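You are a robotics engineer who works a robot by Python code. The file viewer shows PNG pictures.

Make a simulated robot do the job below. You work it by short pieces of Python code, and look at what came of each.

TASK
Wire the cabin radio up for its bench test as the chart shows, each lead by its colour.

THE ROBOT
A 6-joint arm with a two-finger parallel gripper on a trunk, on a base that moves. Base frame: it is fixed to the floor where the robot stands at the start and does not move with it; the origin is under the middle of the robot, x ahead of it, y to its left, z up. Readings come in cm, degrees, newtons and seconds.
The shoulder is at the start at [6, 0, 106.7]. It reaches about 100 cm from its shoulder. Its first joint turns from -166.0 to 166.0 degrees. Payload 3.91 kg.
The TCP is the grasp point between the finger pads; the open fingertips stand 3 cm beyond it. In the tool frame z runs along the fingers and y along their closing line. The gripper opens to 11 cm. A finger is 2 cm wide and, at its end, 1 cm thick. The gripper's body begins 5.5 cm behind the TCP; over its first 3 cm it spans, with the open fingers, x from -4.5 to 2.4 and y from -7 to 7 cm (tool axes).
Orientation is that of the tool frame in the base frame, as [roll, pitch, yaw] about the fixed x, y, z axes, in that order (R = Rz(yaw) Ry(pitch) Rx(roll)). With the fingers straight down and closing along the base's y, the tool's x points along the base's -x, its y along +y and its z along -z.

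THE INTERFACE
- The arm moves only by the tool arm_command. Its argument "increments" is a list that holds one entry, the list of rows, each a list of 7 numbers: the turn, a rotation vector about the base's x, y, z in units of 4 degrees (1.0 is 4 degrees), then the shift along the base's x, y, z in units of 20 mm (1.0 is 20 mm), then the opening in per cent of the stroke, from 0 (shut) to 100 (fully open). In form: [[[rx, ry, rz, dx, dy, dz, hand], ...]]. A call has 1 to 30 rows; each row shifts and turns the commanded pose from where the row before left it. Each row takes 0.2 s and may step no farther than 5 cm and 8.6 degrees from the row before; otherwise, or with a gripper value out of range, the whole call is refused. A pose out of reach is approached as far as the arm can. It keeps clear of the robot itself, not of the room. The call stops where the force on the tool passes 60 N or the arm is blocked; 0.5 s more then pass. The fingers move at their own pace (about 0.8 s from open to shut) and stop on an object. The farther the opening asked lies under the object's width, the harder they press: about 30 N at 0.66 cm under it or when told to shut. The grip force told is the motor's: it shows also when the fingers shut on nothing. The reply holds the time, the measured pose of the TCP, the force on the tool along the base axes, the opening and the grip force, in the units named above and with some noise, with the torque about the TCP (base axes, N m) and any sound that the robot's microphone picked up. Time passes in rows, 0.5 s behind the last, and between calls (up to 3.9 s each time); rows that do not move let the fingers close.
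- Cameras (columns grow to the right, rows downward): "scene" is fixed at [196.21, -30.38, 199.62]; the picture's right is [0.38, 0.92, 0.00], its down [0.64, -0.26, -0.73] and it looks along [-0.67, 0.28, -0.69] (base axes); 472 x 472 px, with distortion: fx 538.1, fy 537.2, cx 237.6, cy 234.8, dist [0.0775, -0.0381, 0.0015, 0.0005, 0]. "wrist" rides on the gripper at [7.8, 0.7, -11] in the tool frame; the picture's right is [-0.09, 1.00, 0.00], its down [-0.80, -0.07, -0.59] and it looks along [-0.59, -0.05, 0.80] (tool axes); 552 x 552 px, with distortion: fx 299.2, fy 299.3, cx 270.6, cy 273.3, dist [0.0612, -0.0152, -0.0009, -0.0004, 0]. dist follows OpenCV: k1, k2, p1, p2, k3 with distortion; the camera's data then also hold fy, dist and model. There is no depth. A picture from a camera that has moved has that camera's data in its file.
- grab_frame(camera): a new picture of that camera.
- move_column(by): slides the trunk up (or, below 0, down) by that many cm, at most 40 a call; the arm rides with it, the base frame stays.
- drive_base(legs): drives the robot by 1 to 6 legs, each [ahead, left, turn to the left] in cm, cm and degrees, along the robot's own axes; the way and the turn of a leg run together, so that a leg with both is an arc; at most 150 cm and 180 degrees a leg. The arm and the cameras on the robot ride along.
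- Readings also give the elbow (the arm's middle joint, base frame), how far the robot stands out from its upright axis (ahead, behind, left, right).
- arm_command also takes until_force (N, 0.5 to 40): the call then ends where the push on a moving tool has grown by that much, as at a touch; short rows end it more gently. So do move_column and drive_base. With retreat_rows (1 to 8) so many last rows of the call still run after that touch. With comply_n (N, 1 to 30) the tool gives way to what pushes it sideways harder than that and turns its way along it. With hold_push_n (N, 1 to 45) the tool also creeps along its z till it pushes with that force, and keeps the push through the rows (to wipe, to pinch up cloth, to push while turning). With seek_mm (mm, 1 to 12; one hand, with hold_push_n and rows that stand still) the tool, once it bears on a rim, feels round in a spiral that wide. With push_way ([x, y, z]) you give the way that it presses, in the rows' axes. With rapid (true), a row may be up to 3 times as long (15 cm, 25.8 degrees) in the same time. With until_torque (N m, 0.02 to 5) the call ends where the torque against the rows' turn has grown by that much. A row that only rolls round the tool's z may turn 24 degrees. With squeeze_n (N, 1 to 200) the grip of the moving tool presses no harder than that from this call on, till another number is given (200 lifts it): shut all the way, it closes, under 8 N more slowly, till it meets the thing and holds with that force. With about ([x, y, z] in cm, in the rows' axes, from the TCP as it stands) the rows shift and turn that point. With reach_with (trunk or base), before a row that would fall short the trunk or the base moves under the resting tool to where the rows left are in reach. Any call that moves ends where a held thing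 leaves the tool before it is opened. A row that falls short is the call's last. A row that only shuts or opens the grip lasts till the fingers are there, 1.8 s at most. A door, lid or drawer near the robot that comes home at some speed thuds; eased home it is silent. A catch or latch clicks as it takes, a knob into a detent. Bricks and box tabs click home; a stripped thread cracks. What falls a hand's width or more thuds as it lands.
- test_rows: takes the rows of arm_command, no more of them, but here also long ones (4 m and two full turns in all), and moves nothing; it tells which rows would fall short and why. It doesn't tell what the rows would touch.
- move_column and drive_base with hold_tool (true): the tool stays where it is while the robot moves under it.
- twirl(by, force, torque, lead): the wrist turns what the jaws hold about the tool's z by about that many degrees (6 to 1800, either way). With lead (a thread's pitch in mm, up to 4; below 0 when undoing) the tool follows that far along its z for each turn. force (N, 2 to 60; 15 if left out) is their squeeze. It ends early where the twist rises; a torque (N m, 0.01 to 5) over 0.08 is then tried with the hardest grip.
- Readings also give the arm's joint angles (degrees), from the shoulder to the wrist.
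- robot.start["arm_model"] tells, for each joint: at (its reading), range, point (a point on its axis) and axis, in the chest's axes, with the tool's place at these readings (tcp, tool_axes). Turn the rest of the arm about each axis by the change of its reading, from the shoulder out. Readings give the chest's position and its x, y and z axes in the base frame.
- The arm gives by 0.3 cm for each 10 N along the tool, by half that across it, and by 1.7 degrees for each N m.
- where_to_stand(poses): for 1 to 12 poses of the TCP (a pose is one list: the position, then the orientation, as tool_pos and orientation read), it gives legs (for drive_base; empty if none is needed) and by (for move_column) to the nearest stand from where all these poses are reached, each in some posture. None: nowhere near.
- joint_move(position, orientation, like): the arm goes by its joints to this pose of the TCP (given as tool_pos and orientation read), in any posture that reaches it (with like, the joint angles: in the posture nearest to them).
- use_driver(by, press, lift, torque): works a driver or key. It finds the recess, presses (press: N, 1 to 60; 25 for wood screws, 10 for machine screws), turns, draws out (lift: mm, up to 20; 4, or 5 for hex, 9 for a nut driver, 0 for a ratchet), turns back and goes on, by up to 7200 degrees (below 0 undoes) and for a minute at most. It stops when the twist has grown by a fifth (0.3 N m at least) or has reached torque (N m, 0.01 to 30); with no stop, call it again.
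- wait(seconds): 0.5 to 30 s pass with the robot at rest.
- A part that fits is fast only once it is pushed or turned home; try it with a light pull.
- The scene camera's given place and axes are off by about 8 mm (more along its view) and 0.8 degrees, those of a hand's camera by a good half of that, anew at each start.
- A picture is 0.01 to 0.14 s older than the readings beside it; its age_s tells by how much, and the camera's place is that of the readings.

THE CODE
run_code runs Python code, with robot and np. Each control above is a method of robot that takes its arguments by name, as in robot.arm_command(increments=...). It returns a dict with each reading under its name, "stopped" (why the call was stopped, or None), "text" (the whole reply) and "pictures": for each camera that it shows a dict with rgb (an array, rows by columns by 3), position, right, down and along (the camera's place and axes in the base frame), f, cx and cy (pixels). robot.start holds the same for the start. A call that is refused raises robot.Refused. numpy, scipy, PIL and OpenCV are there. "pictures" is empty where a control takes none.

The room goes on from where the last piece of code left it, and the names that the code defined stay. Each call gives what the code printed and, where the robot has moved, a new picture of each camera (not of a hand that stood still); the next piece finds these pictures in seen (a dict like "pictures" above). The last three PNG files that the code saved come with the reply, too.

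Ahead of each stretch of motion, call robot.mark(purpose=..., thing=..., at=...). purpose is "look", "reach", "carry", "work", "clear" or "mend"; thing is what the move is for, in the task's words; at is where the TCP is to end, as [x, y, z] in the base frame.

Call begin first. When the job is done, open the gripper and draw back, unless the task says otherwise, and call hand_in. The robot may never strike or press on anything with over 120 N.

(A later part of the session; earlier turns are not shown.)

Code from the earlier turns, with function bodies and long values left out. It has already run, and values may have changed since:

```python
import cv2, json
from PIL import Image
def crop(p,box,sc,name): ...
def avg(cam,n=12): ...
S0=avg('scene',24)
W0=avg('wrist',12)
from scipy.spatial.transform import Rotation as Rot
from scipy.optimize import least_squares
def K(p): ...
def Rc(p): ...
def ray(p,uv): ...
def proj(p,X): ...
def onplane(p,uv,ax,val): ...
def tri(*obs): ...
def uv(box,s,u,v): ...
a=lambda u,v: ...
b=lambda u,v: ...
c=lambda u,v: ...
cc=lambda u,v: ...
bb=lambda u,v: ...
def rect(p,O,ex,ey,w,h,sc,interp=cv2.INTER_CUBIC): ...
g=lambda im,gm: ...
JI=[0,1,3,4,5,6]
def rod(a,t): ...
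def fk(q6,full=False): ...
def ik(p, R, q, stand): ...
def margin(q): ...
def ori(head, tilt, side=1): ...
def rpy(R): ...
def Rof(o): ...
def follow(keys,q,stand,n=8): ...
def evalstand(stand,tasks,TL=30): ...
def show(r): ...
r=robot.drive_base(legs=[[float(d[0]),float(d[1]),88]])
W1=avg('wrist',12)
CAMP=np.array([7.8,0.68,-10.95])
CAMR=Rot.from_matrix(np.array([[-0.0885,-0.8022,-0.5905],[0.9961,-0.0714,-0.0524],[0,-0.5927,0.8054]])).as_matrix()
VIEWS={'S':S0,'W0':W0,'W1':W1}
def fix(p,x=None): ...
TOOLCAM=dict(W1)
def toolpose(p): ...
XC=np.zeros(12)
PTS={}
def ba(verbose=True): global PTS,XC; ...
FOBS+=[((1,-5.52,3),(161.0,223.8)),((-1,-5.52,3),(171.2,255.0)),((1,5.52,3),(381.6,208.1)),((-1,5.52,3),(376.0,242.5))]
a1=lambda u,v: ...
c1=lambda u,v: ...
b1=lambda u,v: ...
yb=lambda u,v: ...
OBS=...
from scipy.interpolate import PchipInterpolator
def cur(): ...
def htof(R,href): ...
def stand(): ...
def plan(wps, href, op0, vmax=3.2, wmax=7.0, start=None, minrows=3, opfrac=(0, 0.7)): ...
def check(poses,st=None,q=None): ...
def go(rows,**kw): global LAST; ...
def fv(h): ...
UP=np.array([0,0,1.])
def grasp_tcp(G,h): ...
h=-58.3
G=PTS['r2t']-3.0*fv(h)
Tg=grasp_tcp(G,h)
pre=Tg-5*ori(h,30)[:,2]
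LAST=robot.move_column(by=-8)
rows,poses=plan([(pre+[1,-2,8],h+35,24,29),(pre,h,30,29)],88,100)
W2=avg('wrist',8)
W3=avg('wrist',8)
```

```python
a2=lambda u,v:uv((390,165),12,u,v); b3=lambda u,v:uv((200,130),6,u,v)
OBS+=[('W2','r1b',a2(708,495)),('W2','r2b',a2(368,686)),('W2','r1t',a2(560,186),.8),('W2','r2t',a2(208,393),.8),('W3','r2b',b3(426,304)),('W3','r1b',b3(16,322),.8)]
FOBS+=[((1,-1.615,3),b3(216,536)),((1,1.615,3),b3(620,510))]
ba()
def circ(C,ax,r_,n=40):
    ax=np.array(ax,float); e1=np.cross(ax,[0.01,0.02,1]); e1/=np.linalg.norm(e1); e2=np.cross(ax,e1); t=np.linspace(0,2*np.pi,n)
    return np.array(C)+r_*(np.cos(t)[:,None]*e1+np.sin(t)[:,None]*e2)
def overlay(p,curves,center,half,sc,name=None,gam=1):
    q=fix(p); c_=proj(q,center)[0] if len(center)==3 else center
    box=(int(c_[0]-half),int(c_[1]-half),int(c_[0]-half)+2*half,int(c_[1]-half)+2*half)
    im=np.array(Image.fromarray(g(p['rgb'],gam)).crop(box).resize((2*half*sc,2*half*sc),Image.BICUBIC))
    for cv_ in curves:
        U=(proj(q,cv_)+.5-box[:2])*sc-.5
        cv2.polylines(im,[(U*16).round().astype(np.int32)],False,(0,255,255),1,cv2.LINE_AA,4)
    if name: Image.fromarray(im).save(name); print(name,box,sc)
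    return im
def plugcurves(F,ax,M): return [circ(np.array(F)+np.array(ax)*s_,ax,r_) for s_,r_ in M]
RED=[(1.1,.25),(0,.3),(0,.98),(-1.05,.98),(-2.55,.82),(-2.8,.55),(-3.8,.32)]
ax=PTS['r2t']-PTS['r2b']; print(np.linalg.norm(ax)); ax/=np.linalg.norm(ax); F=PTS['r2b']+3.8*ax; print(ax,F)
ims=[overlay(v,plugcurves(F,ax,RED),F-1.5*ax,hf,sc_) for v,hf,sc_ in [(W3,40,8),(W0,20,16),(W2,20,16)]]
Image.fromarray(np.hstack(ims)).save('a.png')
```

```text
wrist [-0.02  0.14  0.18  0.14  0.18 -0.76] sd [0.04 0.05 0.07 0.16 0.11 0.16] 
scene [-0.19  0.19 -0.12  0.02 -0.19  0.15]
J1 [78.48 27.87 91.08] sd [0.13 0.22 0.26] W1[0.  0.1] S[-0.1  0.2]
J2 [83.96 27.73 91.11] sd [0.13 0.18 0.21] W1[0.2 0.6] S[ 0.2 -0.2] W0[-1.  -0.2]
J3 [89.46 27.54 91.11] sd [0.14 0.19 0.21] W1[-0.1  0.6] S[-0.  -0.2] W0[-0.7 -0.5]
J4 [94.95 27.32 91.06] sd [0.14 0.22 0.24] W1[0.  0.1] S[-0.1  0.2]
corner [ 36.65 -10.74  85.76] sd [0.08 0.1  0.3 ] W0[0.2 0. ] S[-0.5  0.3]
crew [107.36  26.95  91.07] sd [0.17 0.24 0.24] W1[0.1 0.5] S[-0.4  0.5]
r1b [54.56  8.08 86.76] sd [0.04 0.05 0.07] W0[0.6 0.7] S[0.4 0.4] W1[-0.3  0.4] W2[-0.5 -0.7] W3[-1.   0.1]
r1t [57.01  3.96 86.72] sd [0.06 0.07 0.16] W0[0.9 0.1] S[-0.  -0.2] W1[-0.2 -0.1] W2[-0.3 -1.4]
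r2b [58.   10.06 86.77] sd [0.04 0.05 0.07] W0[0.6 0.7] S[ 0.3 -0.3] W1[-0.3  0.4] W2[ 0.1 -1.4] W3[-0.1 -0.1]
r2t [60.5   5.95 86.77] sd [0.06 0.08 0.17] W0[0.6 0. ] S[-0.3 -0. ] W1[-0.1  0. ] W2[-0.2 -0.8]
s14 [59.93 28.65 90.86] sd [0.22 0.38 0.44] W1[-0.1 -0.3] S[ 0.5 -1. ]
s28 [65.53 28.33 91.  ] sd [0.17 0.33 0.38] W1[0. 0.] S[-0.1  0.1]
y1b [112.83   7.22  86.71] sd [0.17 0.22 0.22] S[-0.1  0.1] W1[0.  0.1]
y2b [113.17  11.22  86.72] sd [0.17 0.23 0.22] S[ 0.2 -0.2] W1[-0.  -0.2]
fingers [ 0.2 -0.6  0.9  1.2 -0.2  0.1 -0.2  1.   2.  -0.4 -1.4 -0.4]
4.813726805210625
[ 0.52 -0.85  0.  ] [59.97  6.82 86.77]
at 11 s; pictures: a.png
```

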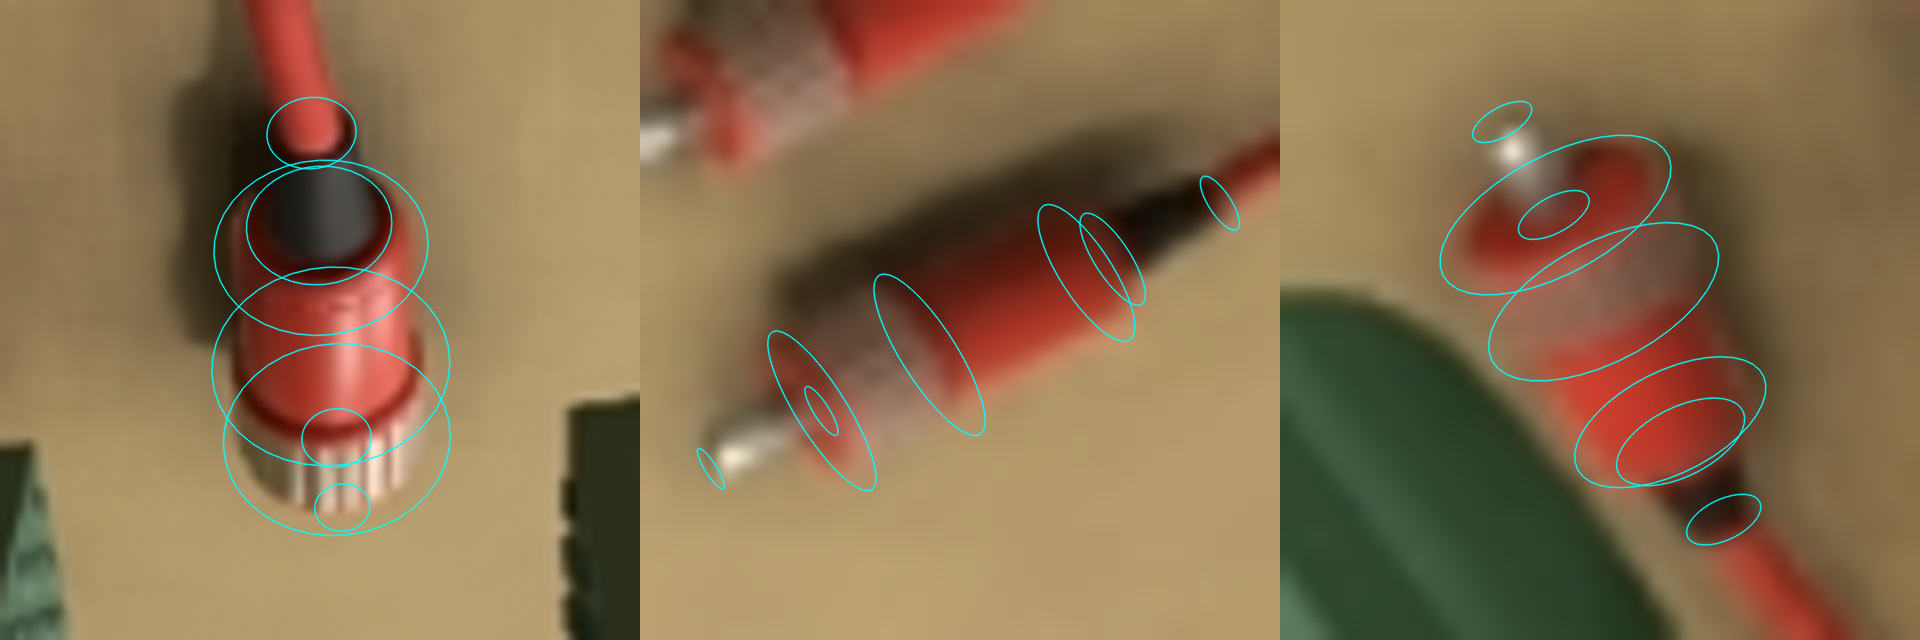

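```python
print(np.array([robot.grab_frame(camera='wrist')['pictures']['wrist']['position'] for i in range(5)]))
RED=[(1.05,.22),(0,.28),(0,.8),(-1.1,.8),(-2.45,.69),(-2.75,.48),(-3.8,.29)]
ims=[overlay(v,plugcurves(F,ax,RED),F-1.5*ax,hf,sc_) for v,hf,sc_ in [(W3,40,8),(W0,20,16),(W2,20,16)]]
Image.fromarray(np.hstack(ims)).save('a.png')
h=np.degrees(np.arctan2(ax[1],ax[0])); print(h)
def grasp_tcp(F,h,s_=1.9,z=89.25): 
    T=np.array(F)-(s_+1.0)*fv(h); T[2]=z; return T
Tg=grasp_tcp(F,h); print(Tg)
rows,poses=plan([(Tg,h,30,29)],h,29,vmax=1.2); check(poses)
go(rows,until_force=4)
W4=avg('wrist',8); VIEWS['W4']=W4
overlay(W4,plugcurves(F,ax,RED),F-1.5*ax,60,8,'b.png',.7);
```

```text
[[51.14 22.06 98.57]
 [51.14 22.06 98.57]
 [51.14 22.06 98.57]
 [51.14 22.06 98.57]
 [51.14 22.06 98.57]]
-58.6374448360692
[58.47  9.29 89.25]
rows 6 end q [ -8.  52.  70. -13.  85. 158.] err 0.01 margin 14.2 minJ6 85.5 maxstep 1.5
{'stopped': None, 'clock': 13.6, 'tool_pos': [58.46, 9.01, 89.27], 'orientation': [179.9, 30.0, 121.0], 'contact_force': [0.3, 1.3, 0.5], 'ft_torque': [0.01, -0.03, 0.0], 'finger_gap': 3.23, 'grip_force': 0.0, 'joint angles': [-7.8, 51.5, 0.0, 70.6, -12.8, 85.4, 158.2], 'robot x, y, heading': [51.71, -48.03, 87.2], 'chest position': [51.77, -47.71, 98.68]}
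  > joints allow a turn about the tool's z of: [10.0, -330.0]
cam-derived [58.48  8.99 89.25] [-58.98  30.18]
b.png (213, 171, 333, 291) 8
at 14 s; pictures: scene, wrist, a.png, b.png
```

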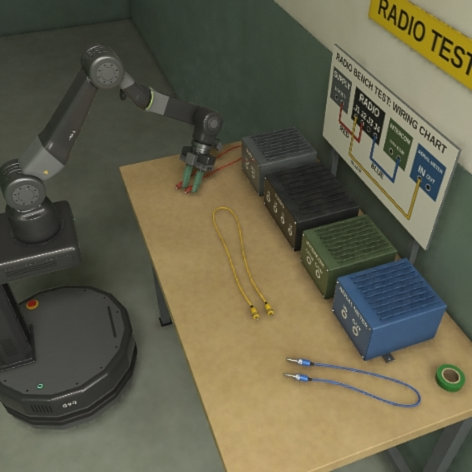

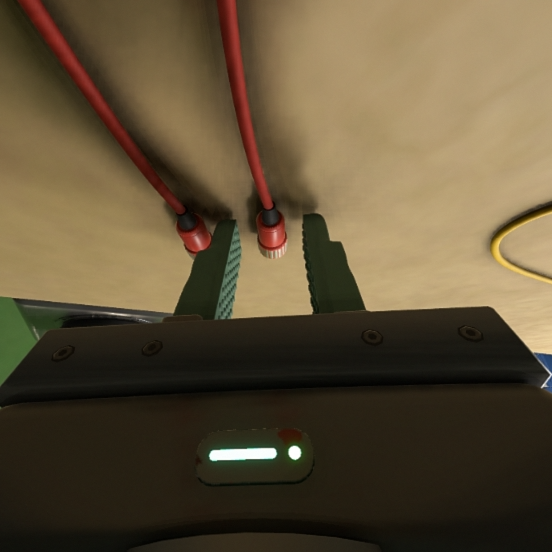

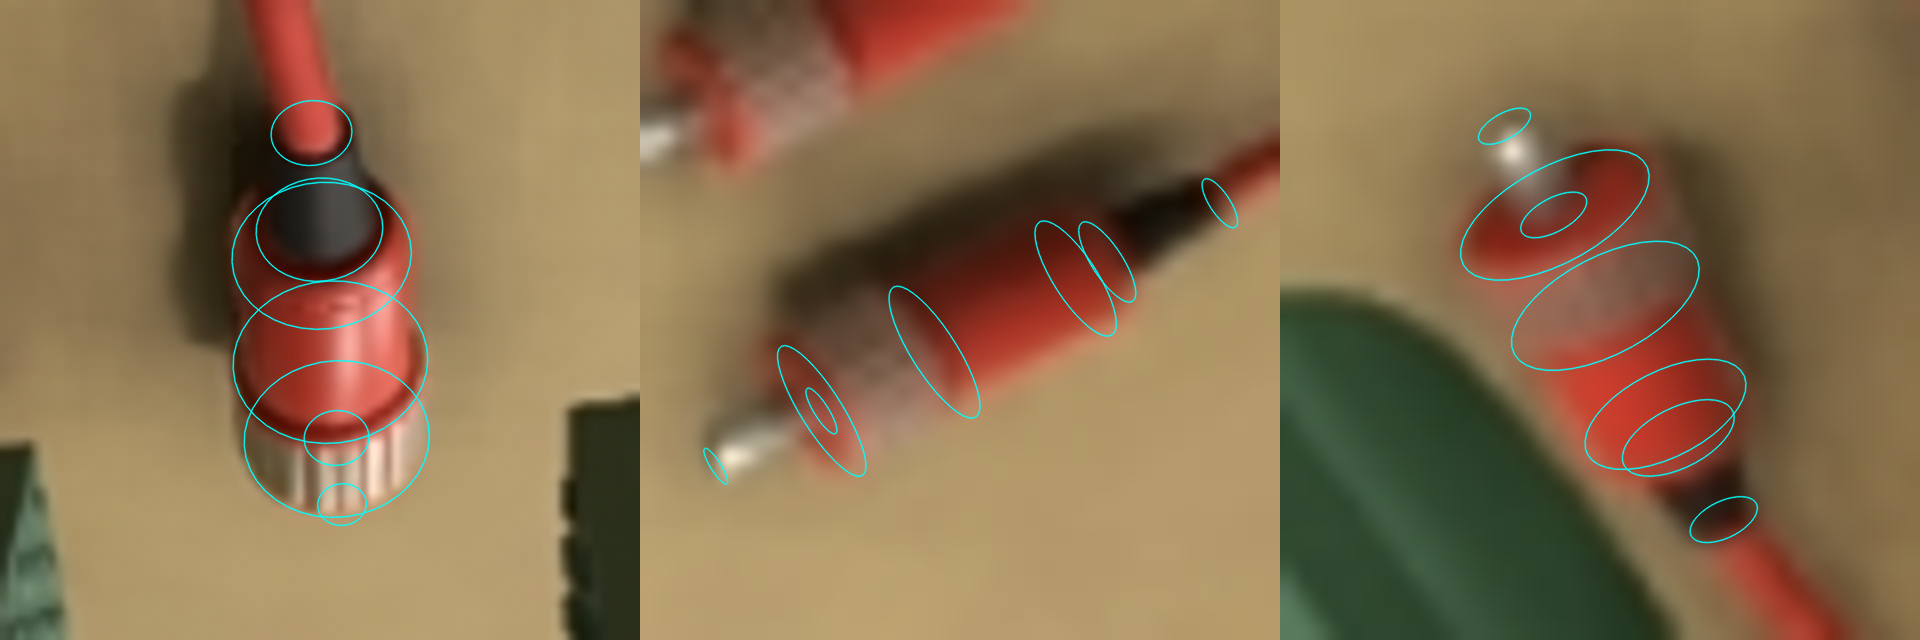

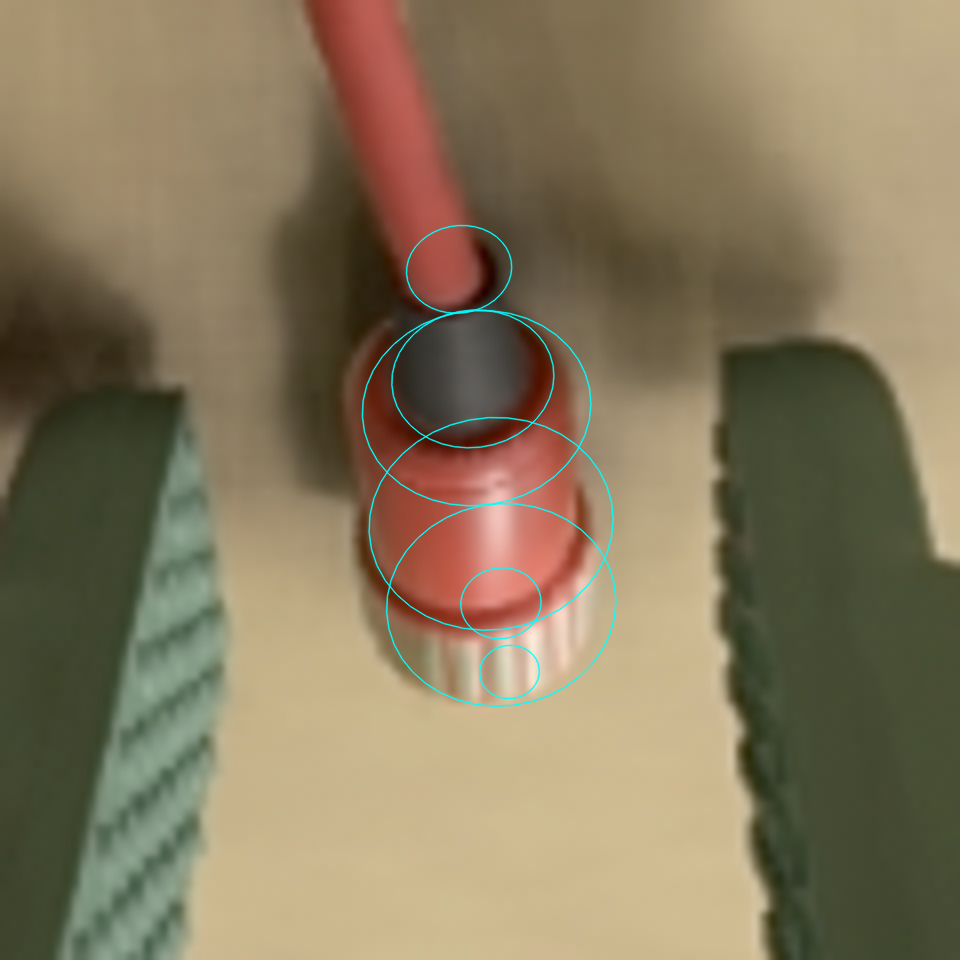

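```python
robot.mark(purpose='reach',thing='red lead, first plug',at=Tg.round(1).tolist())
p_,R_=cur(); d=-0.25*fv(h)+0.06*R_[:,1]
go([[0,0,0,*map(float,d/2),24],[0,0,0,0,0,0,0],[0,0,0,0,0,0,0]])
W5=avg('wrist',8); VIEWS['W5']=W5
overlay(W5,plugcurves(F,ax,RED),F-1.5*ax,60,8,'b.png',.7);
```

```text
{'stopped': None, 'clock': 14.6, 'tool_pos': [58.23, 9.41, 89.27], 'orientation': [179.9, 30.1, 120.9], 'contact_force': [0.2, 0.0, 0.1], 'ft_torque': [-0.03, 0.01, 0.01], 'finger_gap': 1.46, 'grip_force': 30.1, 'joint angles': [-7.9, 51.8, 0.0, 70.0, -12.7, 85.8, 158.2], 'robot x, y, heading': [51.71, -48.03, 87.2], 'chest position': [51.76, -47.71, 98.68]}
  > mean force: [-0.37, 0.34, 0.23]
  > joints allow a turn about the tool's z of: [10.0, -330.0]
cam-derived [58.34  9.41 89.36] [-59.05  30.27]
b.png (211, 174, 331, 294) 8
at 15 s; pictures: scene, wrist, b.png
```

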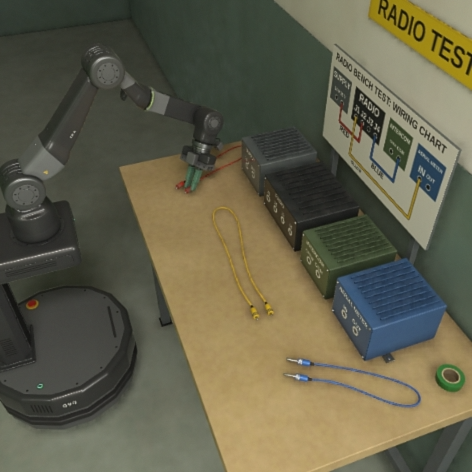

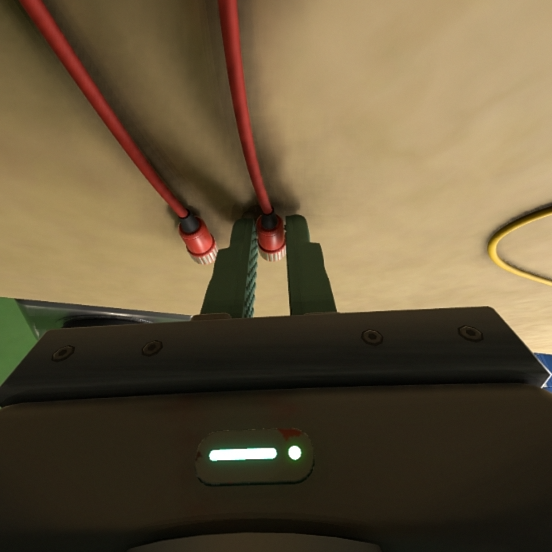

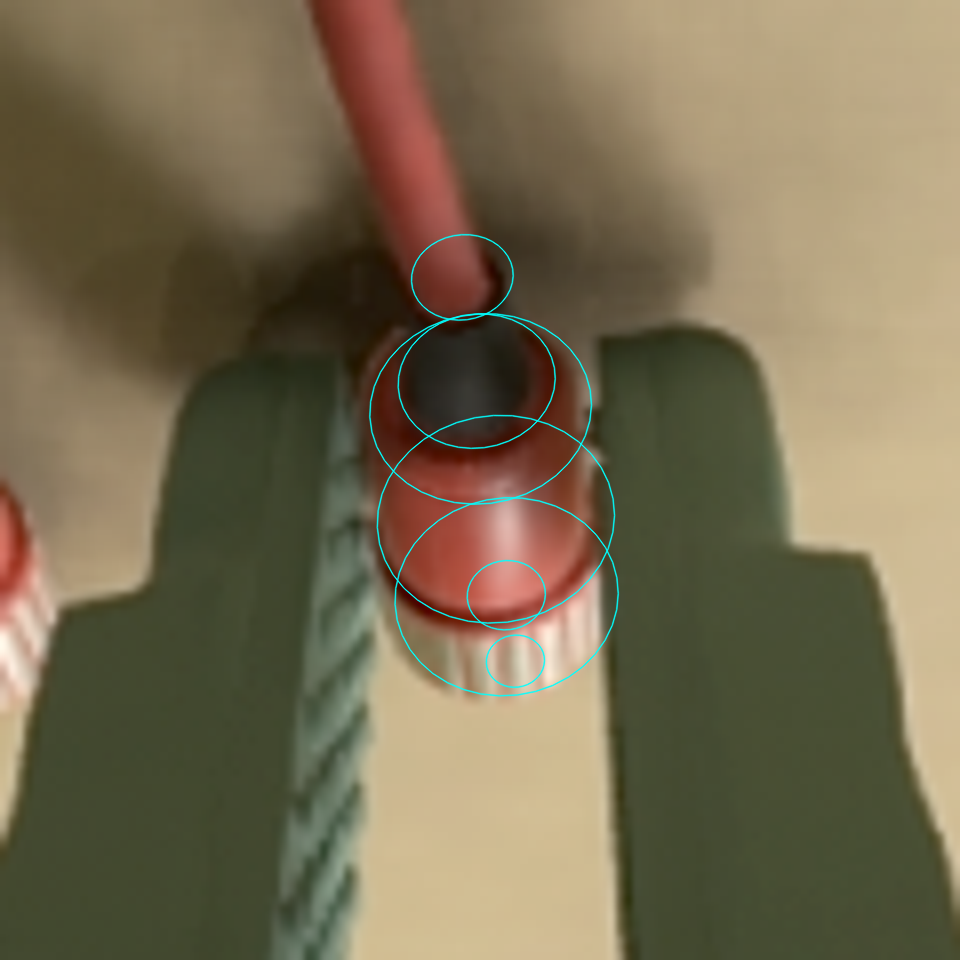

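```python
def cur2():
    p_,R_=cur(); p2=np.array(LAST['tool_pos']); R2=Rof(LAST['orientation'])
    return (p_+p2)/2, Rot.from_matrix([R_,R2]).mean().as_matrix()
p_,R_=toolpose(W5); Ft=R_.T@(F-p_); axt=R_.T@ax; print(Ft,axt)
HI=88.2
def tcp_for(Fw,h=HI,t=30): return np.array(Fw)-ori(h,t)@Ft
T=tcp_for(PTS['s28']-5*fv(HI)); print(T)
robot.mark(purpose='carry',thing='red lead, first plug to supply 28 V',at=tcp_for(PTS['s28']).round(1).tolist())
rows,poses=plan([(p_+[.3,-.3,4],-54,30,0),((64,9,96.5),10,30,0),((65.2,15,95),72,30,0),(T,HI,30,0)],-58,0,start=cur2()); check(poses)
go(rows)
W6=avg('wrist',8); VIEWS['W6']=W6
crop(g(W6['rgb'],.8),(150,170,400,340),5,'b.png')
```

```text
[-1.34  0.06  3.79] [-0.86  0.01  0.5 ]
[65.34 20.27 93.61]
rows 24 end q [ 4. 41. 79.  5. 30. -9.] err 0.01 margin 14.9 minJ6 25.1 maxstep 15.5
{'stopped': None, 'clock': 19.9, 'tool_pos': [65.53, 20.48, 93.68], 'orientation': [-179.8, 29.5, -91.8], 'contact_force': [-0.8, -0.2, -0.3], 'ft_torque': [0.02, -0.01, 0.02], 'finger_gap': 1.46, 'grip_force': 29.6, 'joint angles': [4.4, 41.4, 0.0, 78.2, 4.6, 31.0, -8.5], 'robot x, y, heading': [51.71, -48.03, 87.2], 'chest position': [51.8, -47.73, 98.68]}
  > joints allow a turn about the tool's z of: [180.0, -160.0]
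cam-derived [65.44 20.41 93.78] [88.05 29.58]
at 20 s; pictures: scene, wrist, b.png
```

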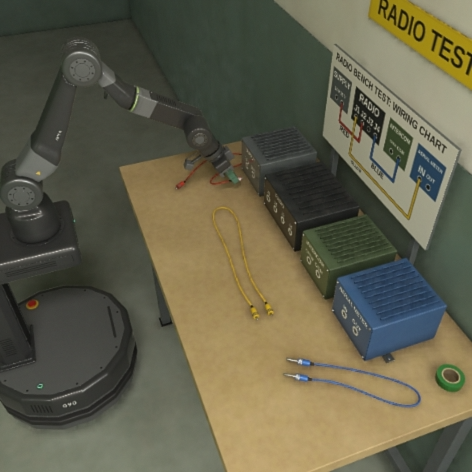

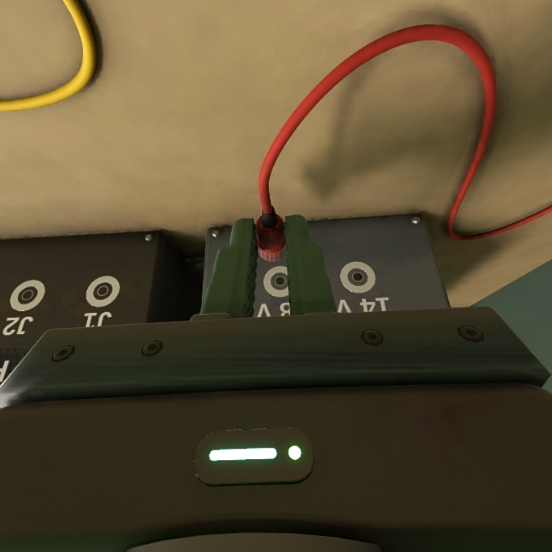

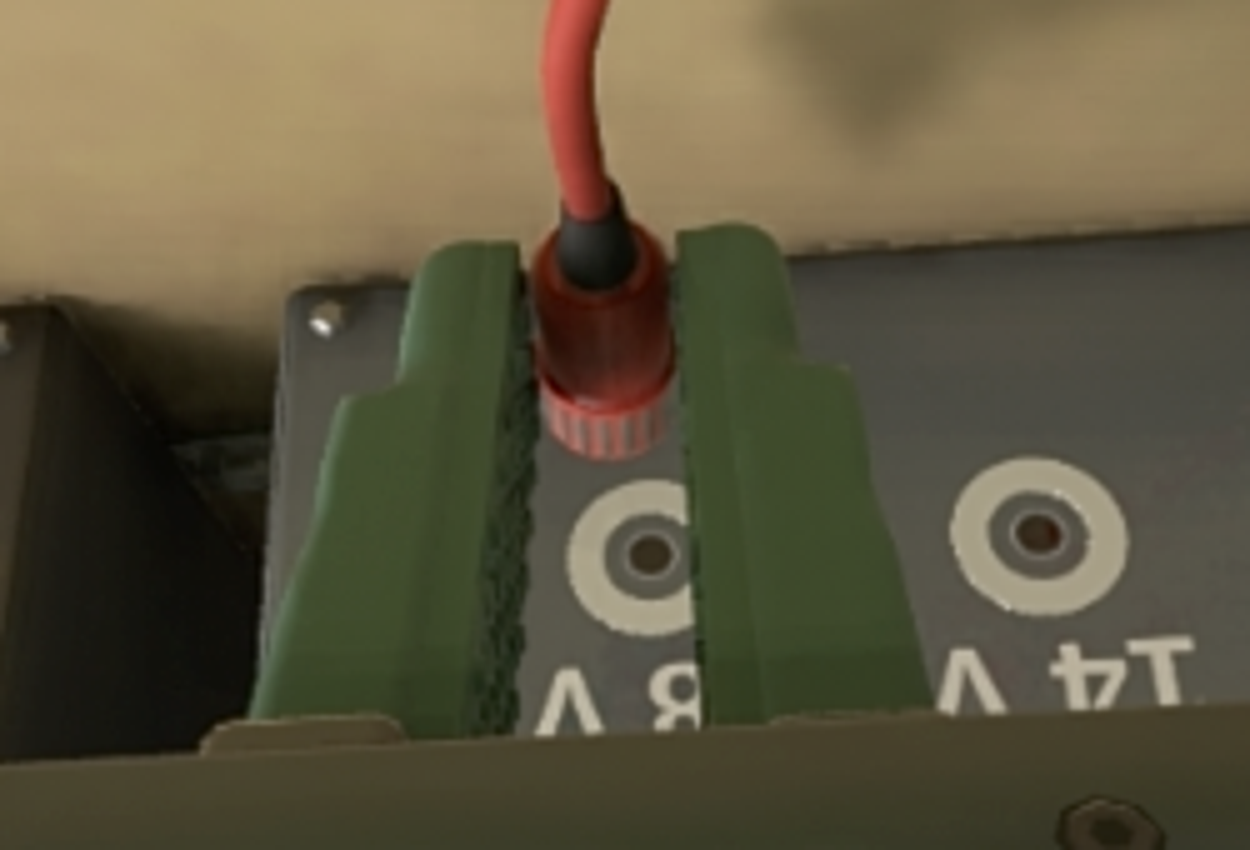

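```python
from scipy.ndimage import map_coordinates, gaussian_filter1d
EX=fv(HI-90)
def ringfit(p,X,r0=1.25,verbose=False,ang=None):
    q=fix(p); gray=p['rgb'].astype(float)[...,:2].mean(2); X=np.array(X,float)
    for it,span in enumerate((.55,.3,.2)):
        t=np.linspace(0,2*np.pi,72,endpoint=False) if ang is None else np.radians(ang); rr=np.linspace(r0-span,r0+span,61)
        P=X+rr[None,:,None]*(np.cos(t)[:,None,None]*EX+np.sin(t)[:,None,None]*UP)
        U=proj(q,P.reshape(-1,3)); v=map_coordinates(gray,[U[:,1],U[:,0]],order=3,mode='nearest').reshape(len(t),-1)
        dv=-np.gradient(gaussian_filter1d(v,1.5,axis=1),axis=1); k=dv.argmax(1); st=dv.max(1); ok=(st>.45*np.percentile(st,80))&(k>0)&(k<60)
        pts=np.c_[np.cos(t),np.sin(t)]*rr[k][:,None]; pts=pts[ok]
        so=least_squares(lambda c_:np.r_[np.hypot(*(pts-c_[:2]).T)-c_[2],(c_[2]-r0)*.5],[0,0,r0],loss='cauchy',f_scale=.03)
        X=X+so.x[0]*EX+so.x[1]*UP
    inl=(np.abs(so.fun)<.04).sum()
    if verbose: print('r',so.x[2].round(3),'inl',inl,X)
    return tuple(proj(q,X)[0])
def setobs(v,n,u,sd=.3):
    global OBS
    OBS=[o for o in OBS if not(o[0]==v and o[1]==n)]+[(v,n,tuple(u),sd)]
for n,u0 in dict(s14=(357.5,277),s28=(280,280.5),J1=(102,291),J2=(27,295)).items():
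    o_,d_=ray(fix(W6),u0); X=o_+d_*((PTS[n]-o_)@fv(HI))/(d_@fv(HI)); print(n,X,end=' ')
    setobs('W6',n,ringfit(W6,X,verbose=True))
for n in ['s14','s28','J1','J2','J3','J4','crew']:
    print('W1',n,end=' '); setobs('W1',n,ringfit(W1,PTS[n],verbose=True),.3)
ROW=[('s14','s28'),('J1','J2'),('J2','J3'),('J3','J4'),('crew','int2'),('in','out')]
VO={}
def vfix(k,x=None,vo=None):
    q=fix(VIEWS[k],x); e=(VO if vo is None else vo).get(k)
    if e is not None:
        pt_,_=toolpose(VIEWS[k]); Rr=Rot.from_rotvec(np.radians(e[3:])).as_matrix()
        q['position']=pt_+Rr@(q['position']-pt_)+e[:3]; q['right'],q['down'],q['along']=(Rr@Rc(q)).T
    return q
def fastproj(q,X):
    Xc=(np.atleast_2d(X)-q['position'])@Rc(q); x_=Xc[:,0]/Xc[:,2]; y_=Xc[:,1]/Xc[:,2]; k1,k2,p1,p2,k3=q['dist']; r2=x_*x_+y_*y_; f_=1+k1*r2+k2*r2*r2
    return np.c_[q['f']*(x_*f_+2*p1*x_*y_+p2*(r2+2*x_*x_))+q['cx'],q['fy']*(y_*f_+p1*(r2+2*y_*y_)+2*p2*x_*y_)+q['cy']]
def ba(verbose=True,only=None):
    global XC,PTS,VO
    names=sorted({o[1] for o in OBS if sum(1 for k in OBS if k[1]==o[1])>1})
    X0=[tri(*[(fix(VIEWS[o[0]]),o[2]) for o in OBS if o[1]==n])[0] for n in names]
    ob=sorted([o for o in OBS if o[1] in names],key=lambda o:o[0]); vs=sorted({o[0] for o in ob}); wv=[v for v in vs if VIEWS[v]['f']<400]
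    grp={v:([names.index(o[1]) for o in ob if o[0]==v],np.array([o[2] for o in ob if o[0]==v]),np.array([o[3] if len(o)>3 else .6 for o in ob if o[0]==v])[:,None]) for v in vs}
    nP=3*len(names); FX=np.array([f_[0] for f_ in FOBS],float); FU=np.array([f_[1] for f_ in FOBS])
    def res(x):
        P=x[12:12+nP].reshape(-1,3); E=x[12+nP:].reshape(-1,6); vo=dict(zip(wv,E)); out=[]
        for v in vs: i_,u_,s_=grp[v]; out.append(((fastproj(vfix(v,x,vo),P[i_])-u_)/s_).ravel())
        out.append((fastproj(fix(TOOLCAM,x),FX)-FU).ravel()/.8)
        for n1,n2 in ROW:
            if n1 in names and n2 in names: out.append((P[names.index(n2)]-P[names.index(n1)]-5.5*EX)/[.03,.04,.02])
        out+= [x[:3]/.3,x[3:6]/.35,x[6:9]/.7,x[9:12]/.6,(E/[.07,.07,.07,.12,.12,.12]).ravel()]
        return np.concatenate(out)
    so=least_squares(res,np.r_[XC,np.ravel(X0),np.zeros(6*len(wv))],loss='soft_l1',f_scale=2); XC=so.x[:12]; PTS=dict(zip(names,so.x[12:12+nP].reshape(-1,3))); VO=dict(zip(wv,so.x[12+nP:].reshape(-1,6)))
    rr=res(so.x); sd=np.sqrt(np.diag(np.linalg.inv(so.jac.T@so.jac)))
    if verbose:
        print('wrist',XC[:6],'sd',sd[:6],'\nscene',XC[6:])
        for i,n in enumerate(names):
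            if only is None or n in only: print(n,PTS[n],'sd',sd[12+3*i:15+3*i],' '.join(f"{o[0]}{rr[2*k:2*k+2].round(1)}" for k,o in enumerate(ob) if o[1]==n))
        print('fingers',rr[2*len(ob):2*len(ob)+2*len(FOBS)].round(1)); print({k:VO[k] for k in wv[-4:]})
FOBS+=[((1,-.73,3),uv((211,174),8,340,352)),((1,.73,3),uv((211,174),8,598,338))]
ba()
```

```text
s14 [59.99 28.64 91.13] r 1.217 inl 73 [60.01 28.64 91.09]
s28 [65.5  28.33 91.14] r 1.208 inl 49 [65.53 28.33 91.16]
J1 [78.49 27.87 91.23] r 1.205 inl 73 [78.46 27.87 91.2 ]
J2 [83.96 27.73 91.22] r 1.205 inl 73 [83.96 27.73 91.19]
W1 s14 r 1.228 inl 60 [59.96 28.65 90.89]
W1 s28 r 1.207 inl 62 [65.51 28.33 91.02]
W1 J1 r 1.211 inl 69 [78.47 27.87 91.05]
W1 J2 r 1.222 inl 59 [83.98 27.73 90.97]
W1 J3 r 1.226 inl 67 [89.48 27.54 90.97]
W1 J4 r 1.23 inl 65 [94.97 27.32 91.02]
W1 crew r 1.217 inl 53 [107.46  26.95  90.95]
wrist [ 0.    0.12  0.21  0.09  0.13 -0.75] sd [0.04 0.04 0.05 0.14 0.11 0.13] 
scene [-0.13  0.18 -0.02  0.03 -0.19  0.06]
J1 [78.48 27.89 91.16] sd [0.08 0.11 0.1 ] S[-0.1  0.1] W1[-0.  -0.2] W6[0.2 0.1]
J2 [83.97 27.73 91.16] sd [0.08 0.1  0.1 ] S[ 0. -0.] W0[-0.7 -0.2] W1[0.1 0.3] W6[-0.1 -0.1]
J3 [89.47 27.55 91.16] sd [0.08 0.11 0.1 ] S[-0.1 -0. ] W0[-0.3 -0.5] W1[-0.1  0.4]
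J4 [94.97 27.38 91.16] sd [0.09 0.11 0.1 ] S[0.  0.1] W1[0.  0.1]
corner [ 36.68 -10.67  85.76] sd [0.11 0.13 0.34] S[-0.2  0.1] W0[0.1 0. ]
crew [107.39  26.96  91.17] sd [0.15 0.19 0.19] S[-0.5  0.6] W1[0.1 0.2]
r1b [54.59  8.09 86.75] sd [0.06 0.07 0.09] S[0.3 0.5] W0[0.1 0.3] W1[-0.1 -0.2] W2[-0.2  0.2] W3[-0.5  0.1]
r1t [57.05  3.99 86.73] sd [0.09 0.1  0.17] S[-0.  -0.1] W0[0.7 0. ] W1[-0.1 -0.4] W2[-0.2 -0.5]
r2b [58.01 10.07 86.76] sd [0.06 0.07 0.09] S[ 0.2 -0.2] W0[0.2 0.2] W1[ 0.1 -0.3] W2[ 0.5 -0.4] W3[ 0.3 -0.1]
r2t [60.54  5.97 86.78] sd [0.09 0.1  0.17] S[-0.3  0. ] W0[ 0.4 -0. ] W1[ 0.  -0.3] W2[-0.2 -0.1]
s14 [60.04 28.54 91.1 ] sd [0.07 0.12 0.09] S[ 0.3 -1.3] W1[ 0.  -0.1] W6[0.1 0. ]
s28 [65.54 28.37 91.1 ] sd [0.07 0.12 0.1 ] S[ 0. -0.] W1[0.  0.2] W6[-0.1 -0.1]
y1b [112.85   7.32  86.8 ] sd [0.17 0.17 0.21] S[ 0. -0.] W1[-0. -0.]
y2b [113.19  11.31  86.82] sd [0.17 0.17 0.21] S[ 0.3 -0.2] W1[-0.  -0.2]
fingers [-0.3 -0.6  0.6  1.7 -0.2  0.2 -0.2  1.3  2.1 -0.4 -1.9 -0.4  2.  -0.2
 -2.1 -0.5]
{'W1': array([-0.  ,  0.  ,  0.03,  0.07, -0.05,  0.08]), 'W2': array([ 0.  , -0.03, -0.02, -0.06, -0.02,  0.03]), 'W3': array([-0.02,  0.01, -0.  ,  0.  ,  0.01, -0.  ]), 'W6': array([ 0.01, -0.02, -0.02, -0.01, -0.  , -0.01])}
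at 20 s; pictures: none, as the robot has not moved
```

```python
def toolview(p): 
    q=dict(TOOLCAM); q['rgb']=p['rgb']; return q
AXT=ori(0,30).T@fv(0); UPT=ori(0,30).T@UP
print(Ft@AXT,Ft@UPT,Ft[1])
def ftool(f_,u_,y_): return f_*AXT+u_*UPT+np.array([0,y_,0])
Ft=ftool(3.05,-2.61,0.0)
ims=[overlay(toolview(v),plugcurves(Ft,AXT,RED),Ft-1.5*AXT,40,11,gam=.6) for v in (W5,W6)]
Image.fromarray(np.hstack(ims)).save('a.png')
crop(g(W6['rgb'],.6),(232,198,312,278),11,'b.png')
```

```text
3.057783966316474 -2.609251792873209 0.06431076466168704
at 20 s; pictures: a.png, b.png
```

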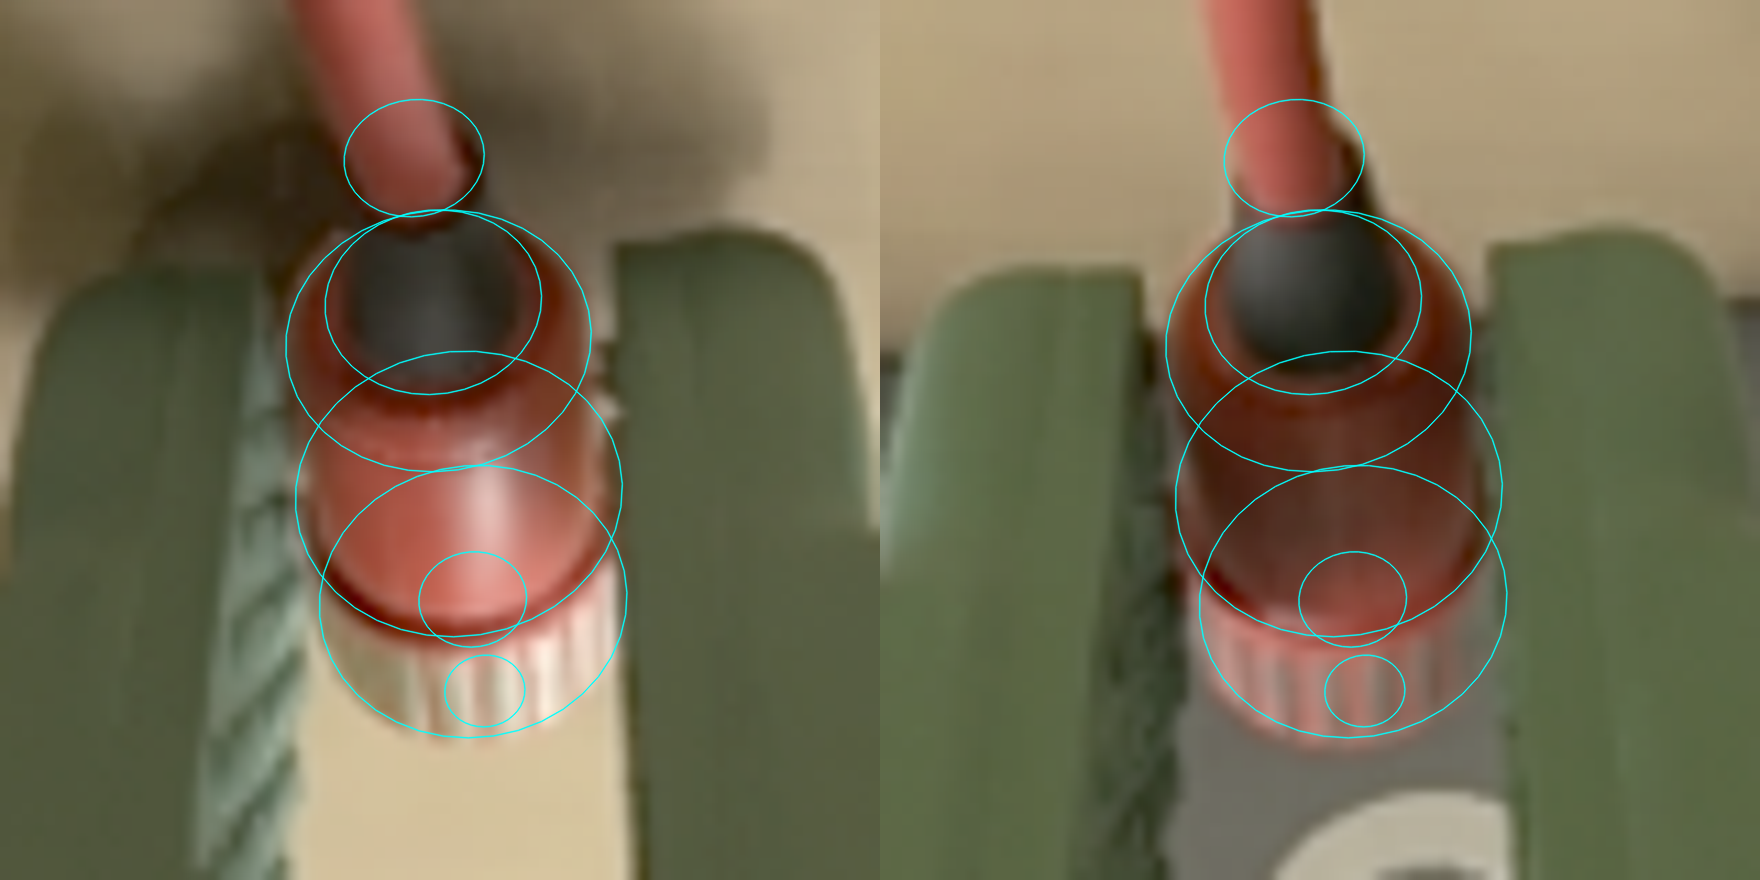

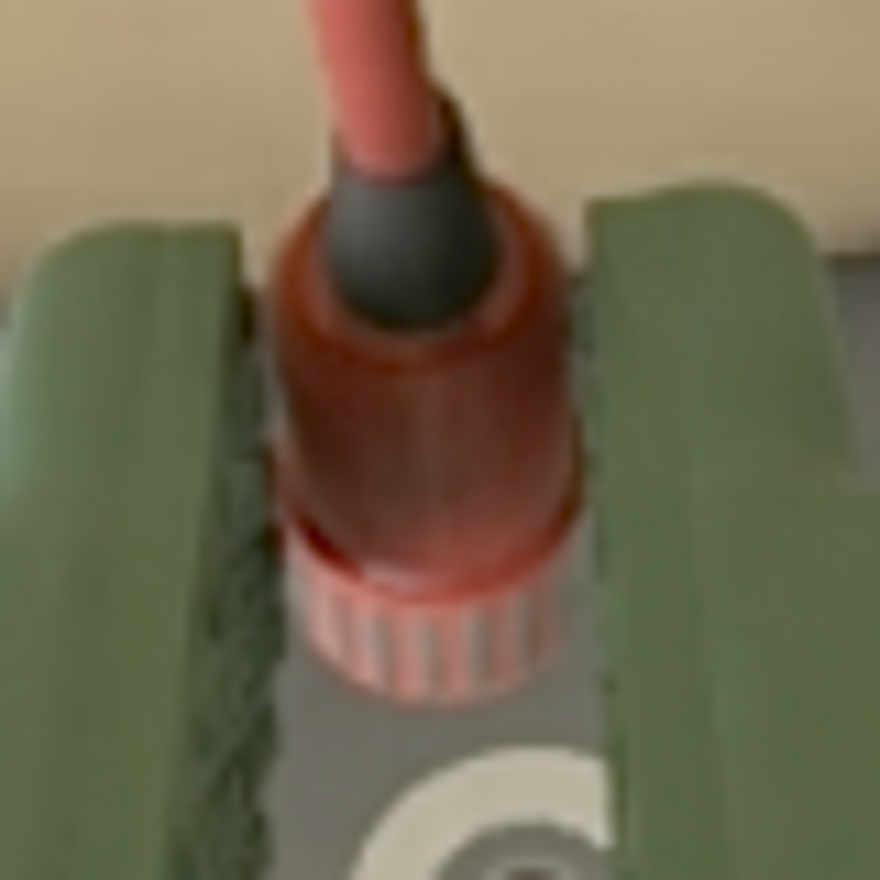

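```python
Ft=ftool(3.05,-2.56,-0.01)
def truepose(k):
    q=vfix(k); tc=fix(TOOLCAM); R=Rc(q)@Rc(tc).T; return q['position']-R@tc['position'],R
def gapinfo(k,n):
    p_,R_=truepose(k); d=PTS[n]-(p_+R_@Ft); print('socket from plug face: right %.2f ahead %.2f up %.2f'%(d@EX,d@fv(HI),d[2]),np.round(htof(R_,88),2)); return d
gapinfo('W6','s28')
rows,poses=plan([(tcp_for(PTS['s28']-1.75*fv(HI)),HI,30,0)],88,0,start=truepose('W6'),vmax=1.2); check(poses)
go(rows,until_force=5)
def look(k,names):
    VIEWS[k]=avg('wrist',6)
    for n in names:
        print(n,end=' '); setobs(k,n,ringfit(VIEWS[k],PTS[n],r0=1.21,verbose=True))
look('W7',['s14','J1']); ba(only=['s28']); gapinfo('W7','s28')
def ov(k,n,M,name='a.png',half=60,sc=8):
    p_,R_=toolpose(VIEWS[k]); pt_,Rt_=truepose(k); Sx=p_+R_@(Rt_.T@(PTS[n]-pt_))
    overlay(VIEWS[k],plugcurves(p_+R_@Ft,R_@AXT,M)+[circ(Sx,fv(HI),1.21),circ(Sx,fv(HI),.3)],p_+R_@Ft,half,sc,name,.7)
ov('W7','s28',RED[:3])
```

```text
socket from plug face: right -0.20 ahead 4.94 up -0.08 [88.03 29.57]
rows 5 end q [ 4. 45. 72.  5. 33. -8.] err 0.01 margin 70.3 minJ6 31.1 maxstep 1.7
{'stopped': None, 'clock': 21.9, 'tool_pos': [65.37, 23.54, 93.44], 'orientation': [179.7, 30.3, -91.8], 'contact_force': [0.0, 0.2, -1.0], 'ft_torque': [0.03, 0.0, -0.03], 'finger_gap': 1.46, 'grip_force': 29.7, 'joint angles': [4.0, 44.7, 0.0, 72.7, 5.1, 32.5, -8.6], 'robot x, y, heading': [51.71, -48.03, 87.2], 'chest position': [51.81, -47.72, 98.68]}
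  > joints allow a turn about the tool's z of: [180.0, -160.0]
cam-derived [65.4  23.65 93.49] [88.32 30.21]
s14 r 1.2 inl 73 [60.17 28.53 91.13]
J1 r 1.199 inl 73 [78.5  27.89 91.19]
wrist [ 0.01  0.12  0.2   0.09  0.1  -0.73] sd [0.04 0.04 0.05 0.14 0.11 0.13] 
scene [-0.13  0.2  -0.08  0.03 -0.18  0.08]
s28 [65.57 28.4  91.1 ] sd [0.06 0.12 0.08] S[ 0. -0.] W1[-0.   0.2] W6[-0.2 -0.1]
fingers [-0.2 -0.6  0.7  1.7 -0.4  0.1 -0.3  1.3  2.1 -0.4 -2.  -0.4  2.  -0.2
 -2.2 -0.4]
{'W2': array([ 0.01, -0.03, -0.02, -0.06, -0.03,  0.03]), 'W3': array([-0.  ,  0.01, -0.  ,  0.  ,  0.  , -0.  ]), 'W6': array([ 0.04,  0.01, -0.02, -0.01, -0.01, -0.02]), 'W7': array([-0.06, -0.05,  0.  , -0.  ,  0.01,  0.  ])}
socket from plug face: right 0.08 ahead 1.74 up 0.16 [88.33 30.2 ]
a.png (212, 188, 332, 308) 8
at 22 s; pictures: scene, wrist, a.png
```

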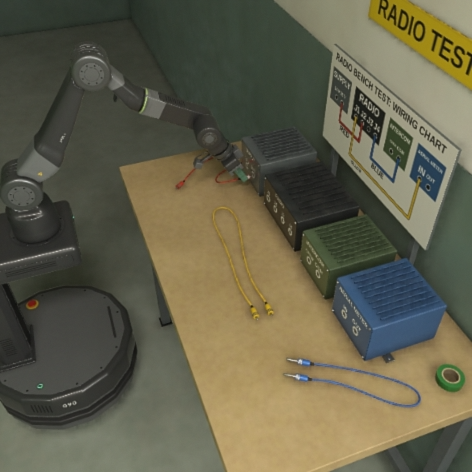

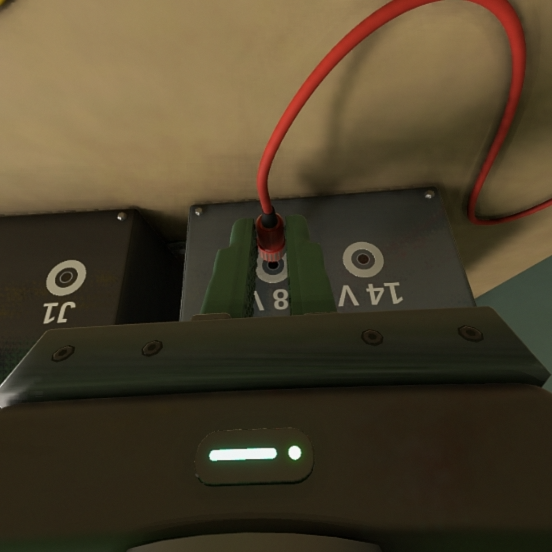

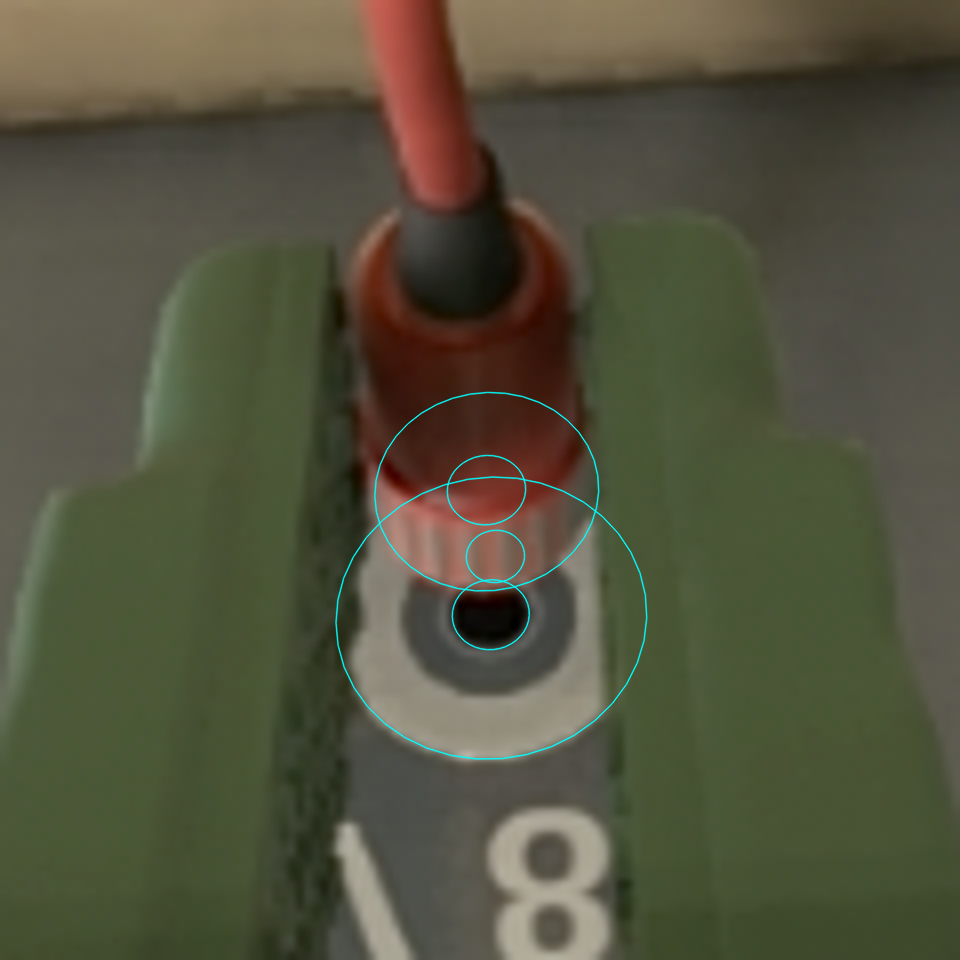

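```python
def lin(d,op=0): return [0.,0.,0.,*map(float,np.array(d)/2),float(op)]
d=gapinfo('W7','s28'); f_=fv(HI); lat=d-(d@f_)*f_
robot.mark(purpose='work',thing='red lead, first plug into supply 28 V',at=tcp_for(PTS['s28']).round(1).tolist())
rows=[lin(lat+.25*f_)]+[lin(.2*f_)]*9
go(rows,until_force=8)
look('W8',['s14','J1']); ba(False); gapinfo('W8','s28'); ov('W8','s28',RED[:3])
```

```text
socket from plug face: right 0.08 ahead 1.74 up 0.16 [88.33 30.2 ]
{'stopped': "stopped in row 7: the force on the tool changed by as much as was asked; the commanded pose now lies on the row's line, as far along as the tool got", 'clock': 23.9, 'tool_pos': [65.48, 24.49, 93.82], 'orientation': [179.6, 29.8, -91.5], 'contact_force': [-2.7, 0.1, 1.7], 'ft_torque': [0.12, 0.04, 0.07], 'finger_gap': 1.46, 'grip_force': 30.1, 'joint angles': [4.2, 45.6, 0.0, 70.2, 5.4, 34.6, -9.2], 'robot x, y, heading': [51.71, -48.02, 87.2], 'chest position': [51.78, -47.72, 98.68]}
  > joints allow a turn about the tool's z of: [180.0, -160.0]
  > stopped in row 7: the force on the tool changed by as much as was asked; the commanded pose now lies on the row's line, as far along as the tool got
cam-derived [65.52 24.64 93.8 ] [88.65 29.93]
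s14 r 1.192 inl 73 [60.17 28.57 91.16]
J1 r 1.193 inl 73 [78.43 27.92 91.19]
socket from plug face: right -0.00 ahead 0.85 up -0.16 [88.65 29.92]
a.png (212, 188, 332, 308) 8
at 24 s; pictures: scene, wrist, a.png
```

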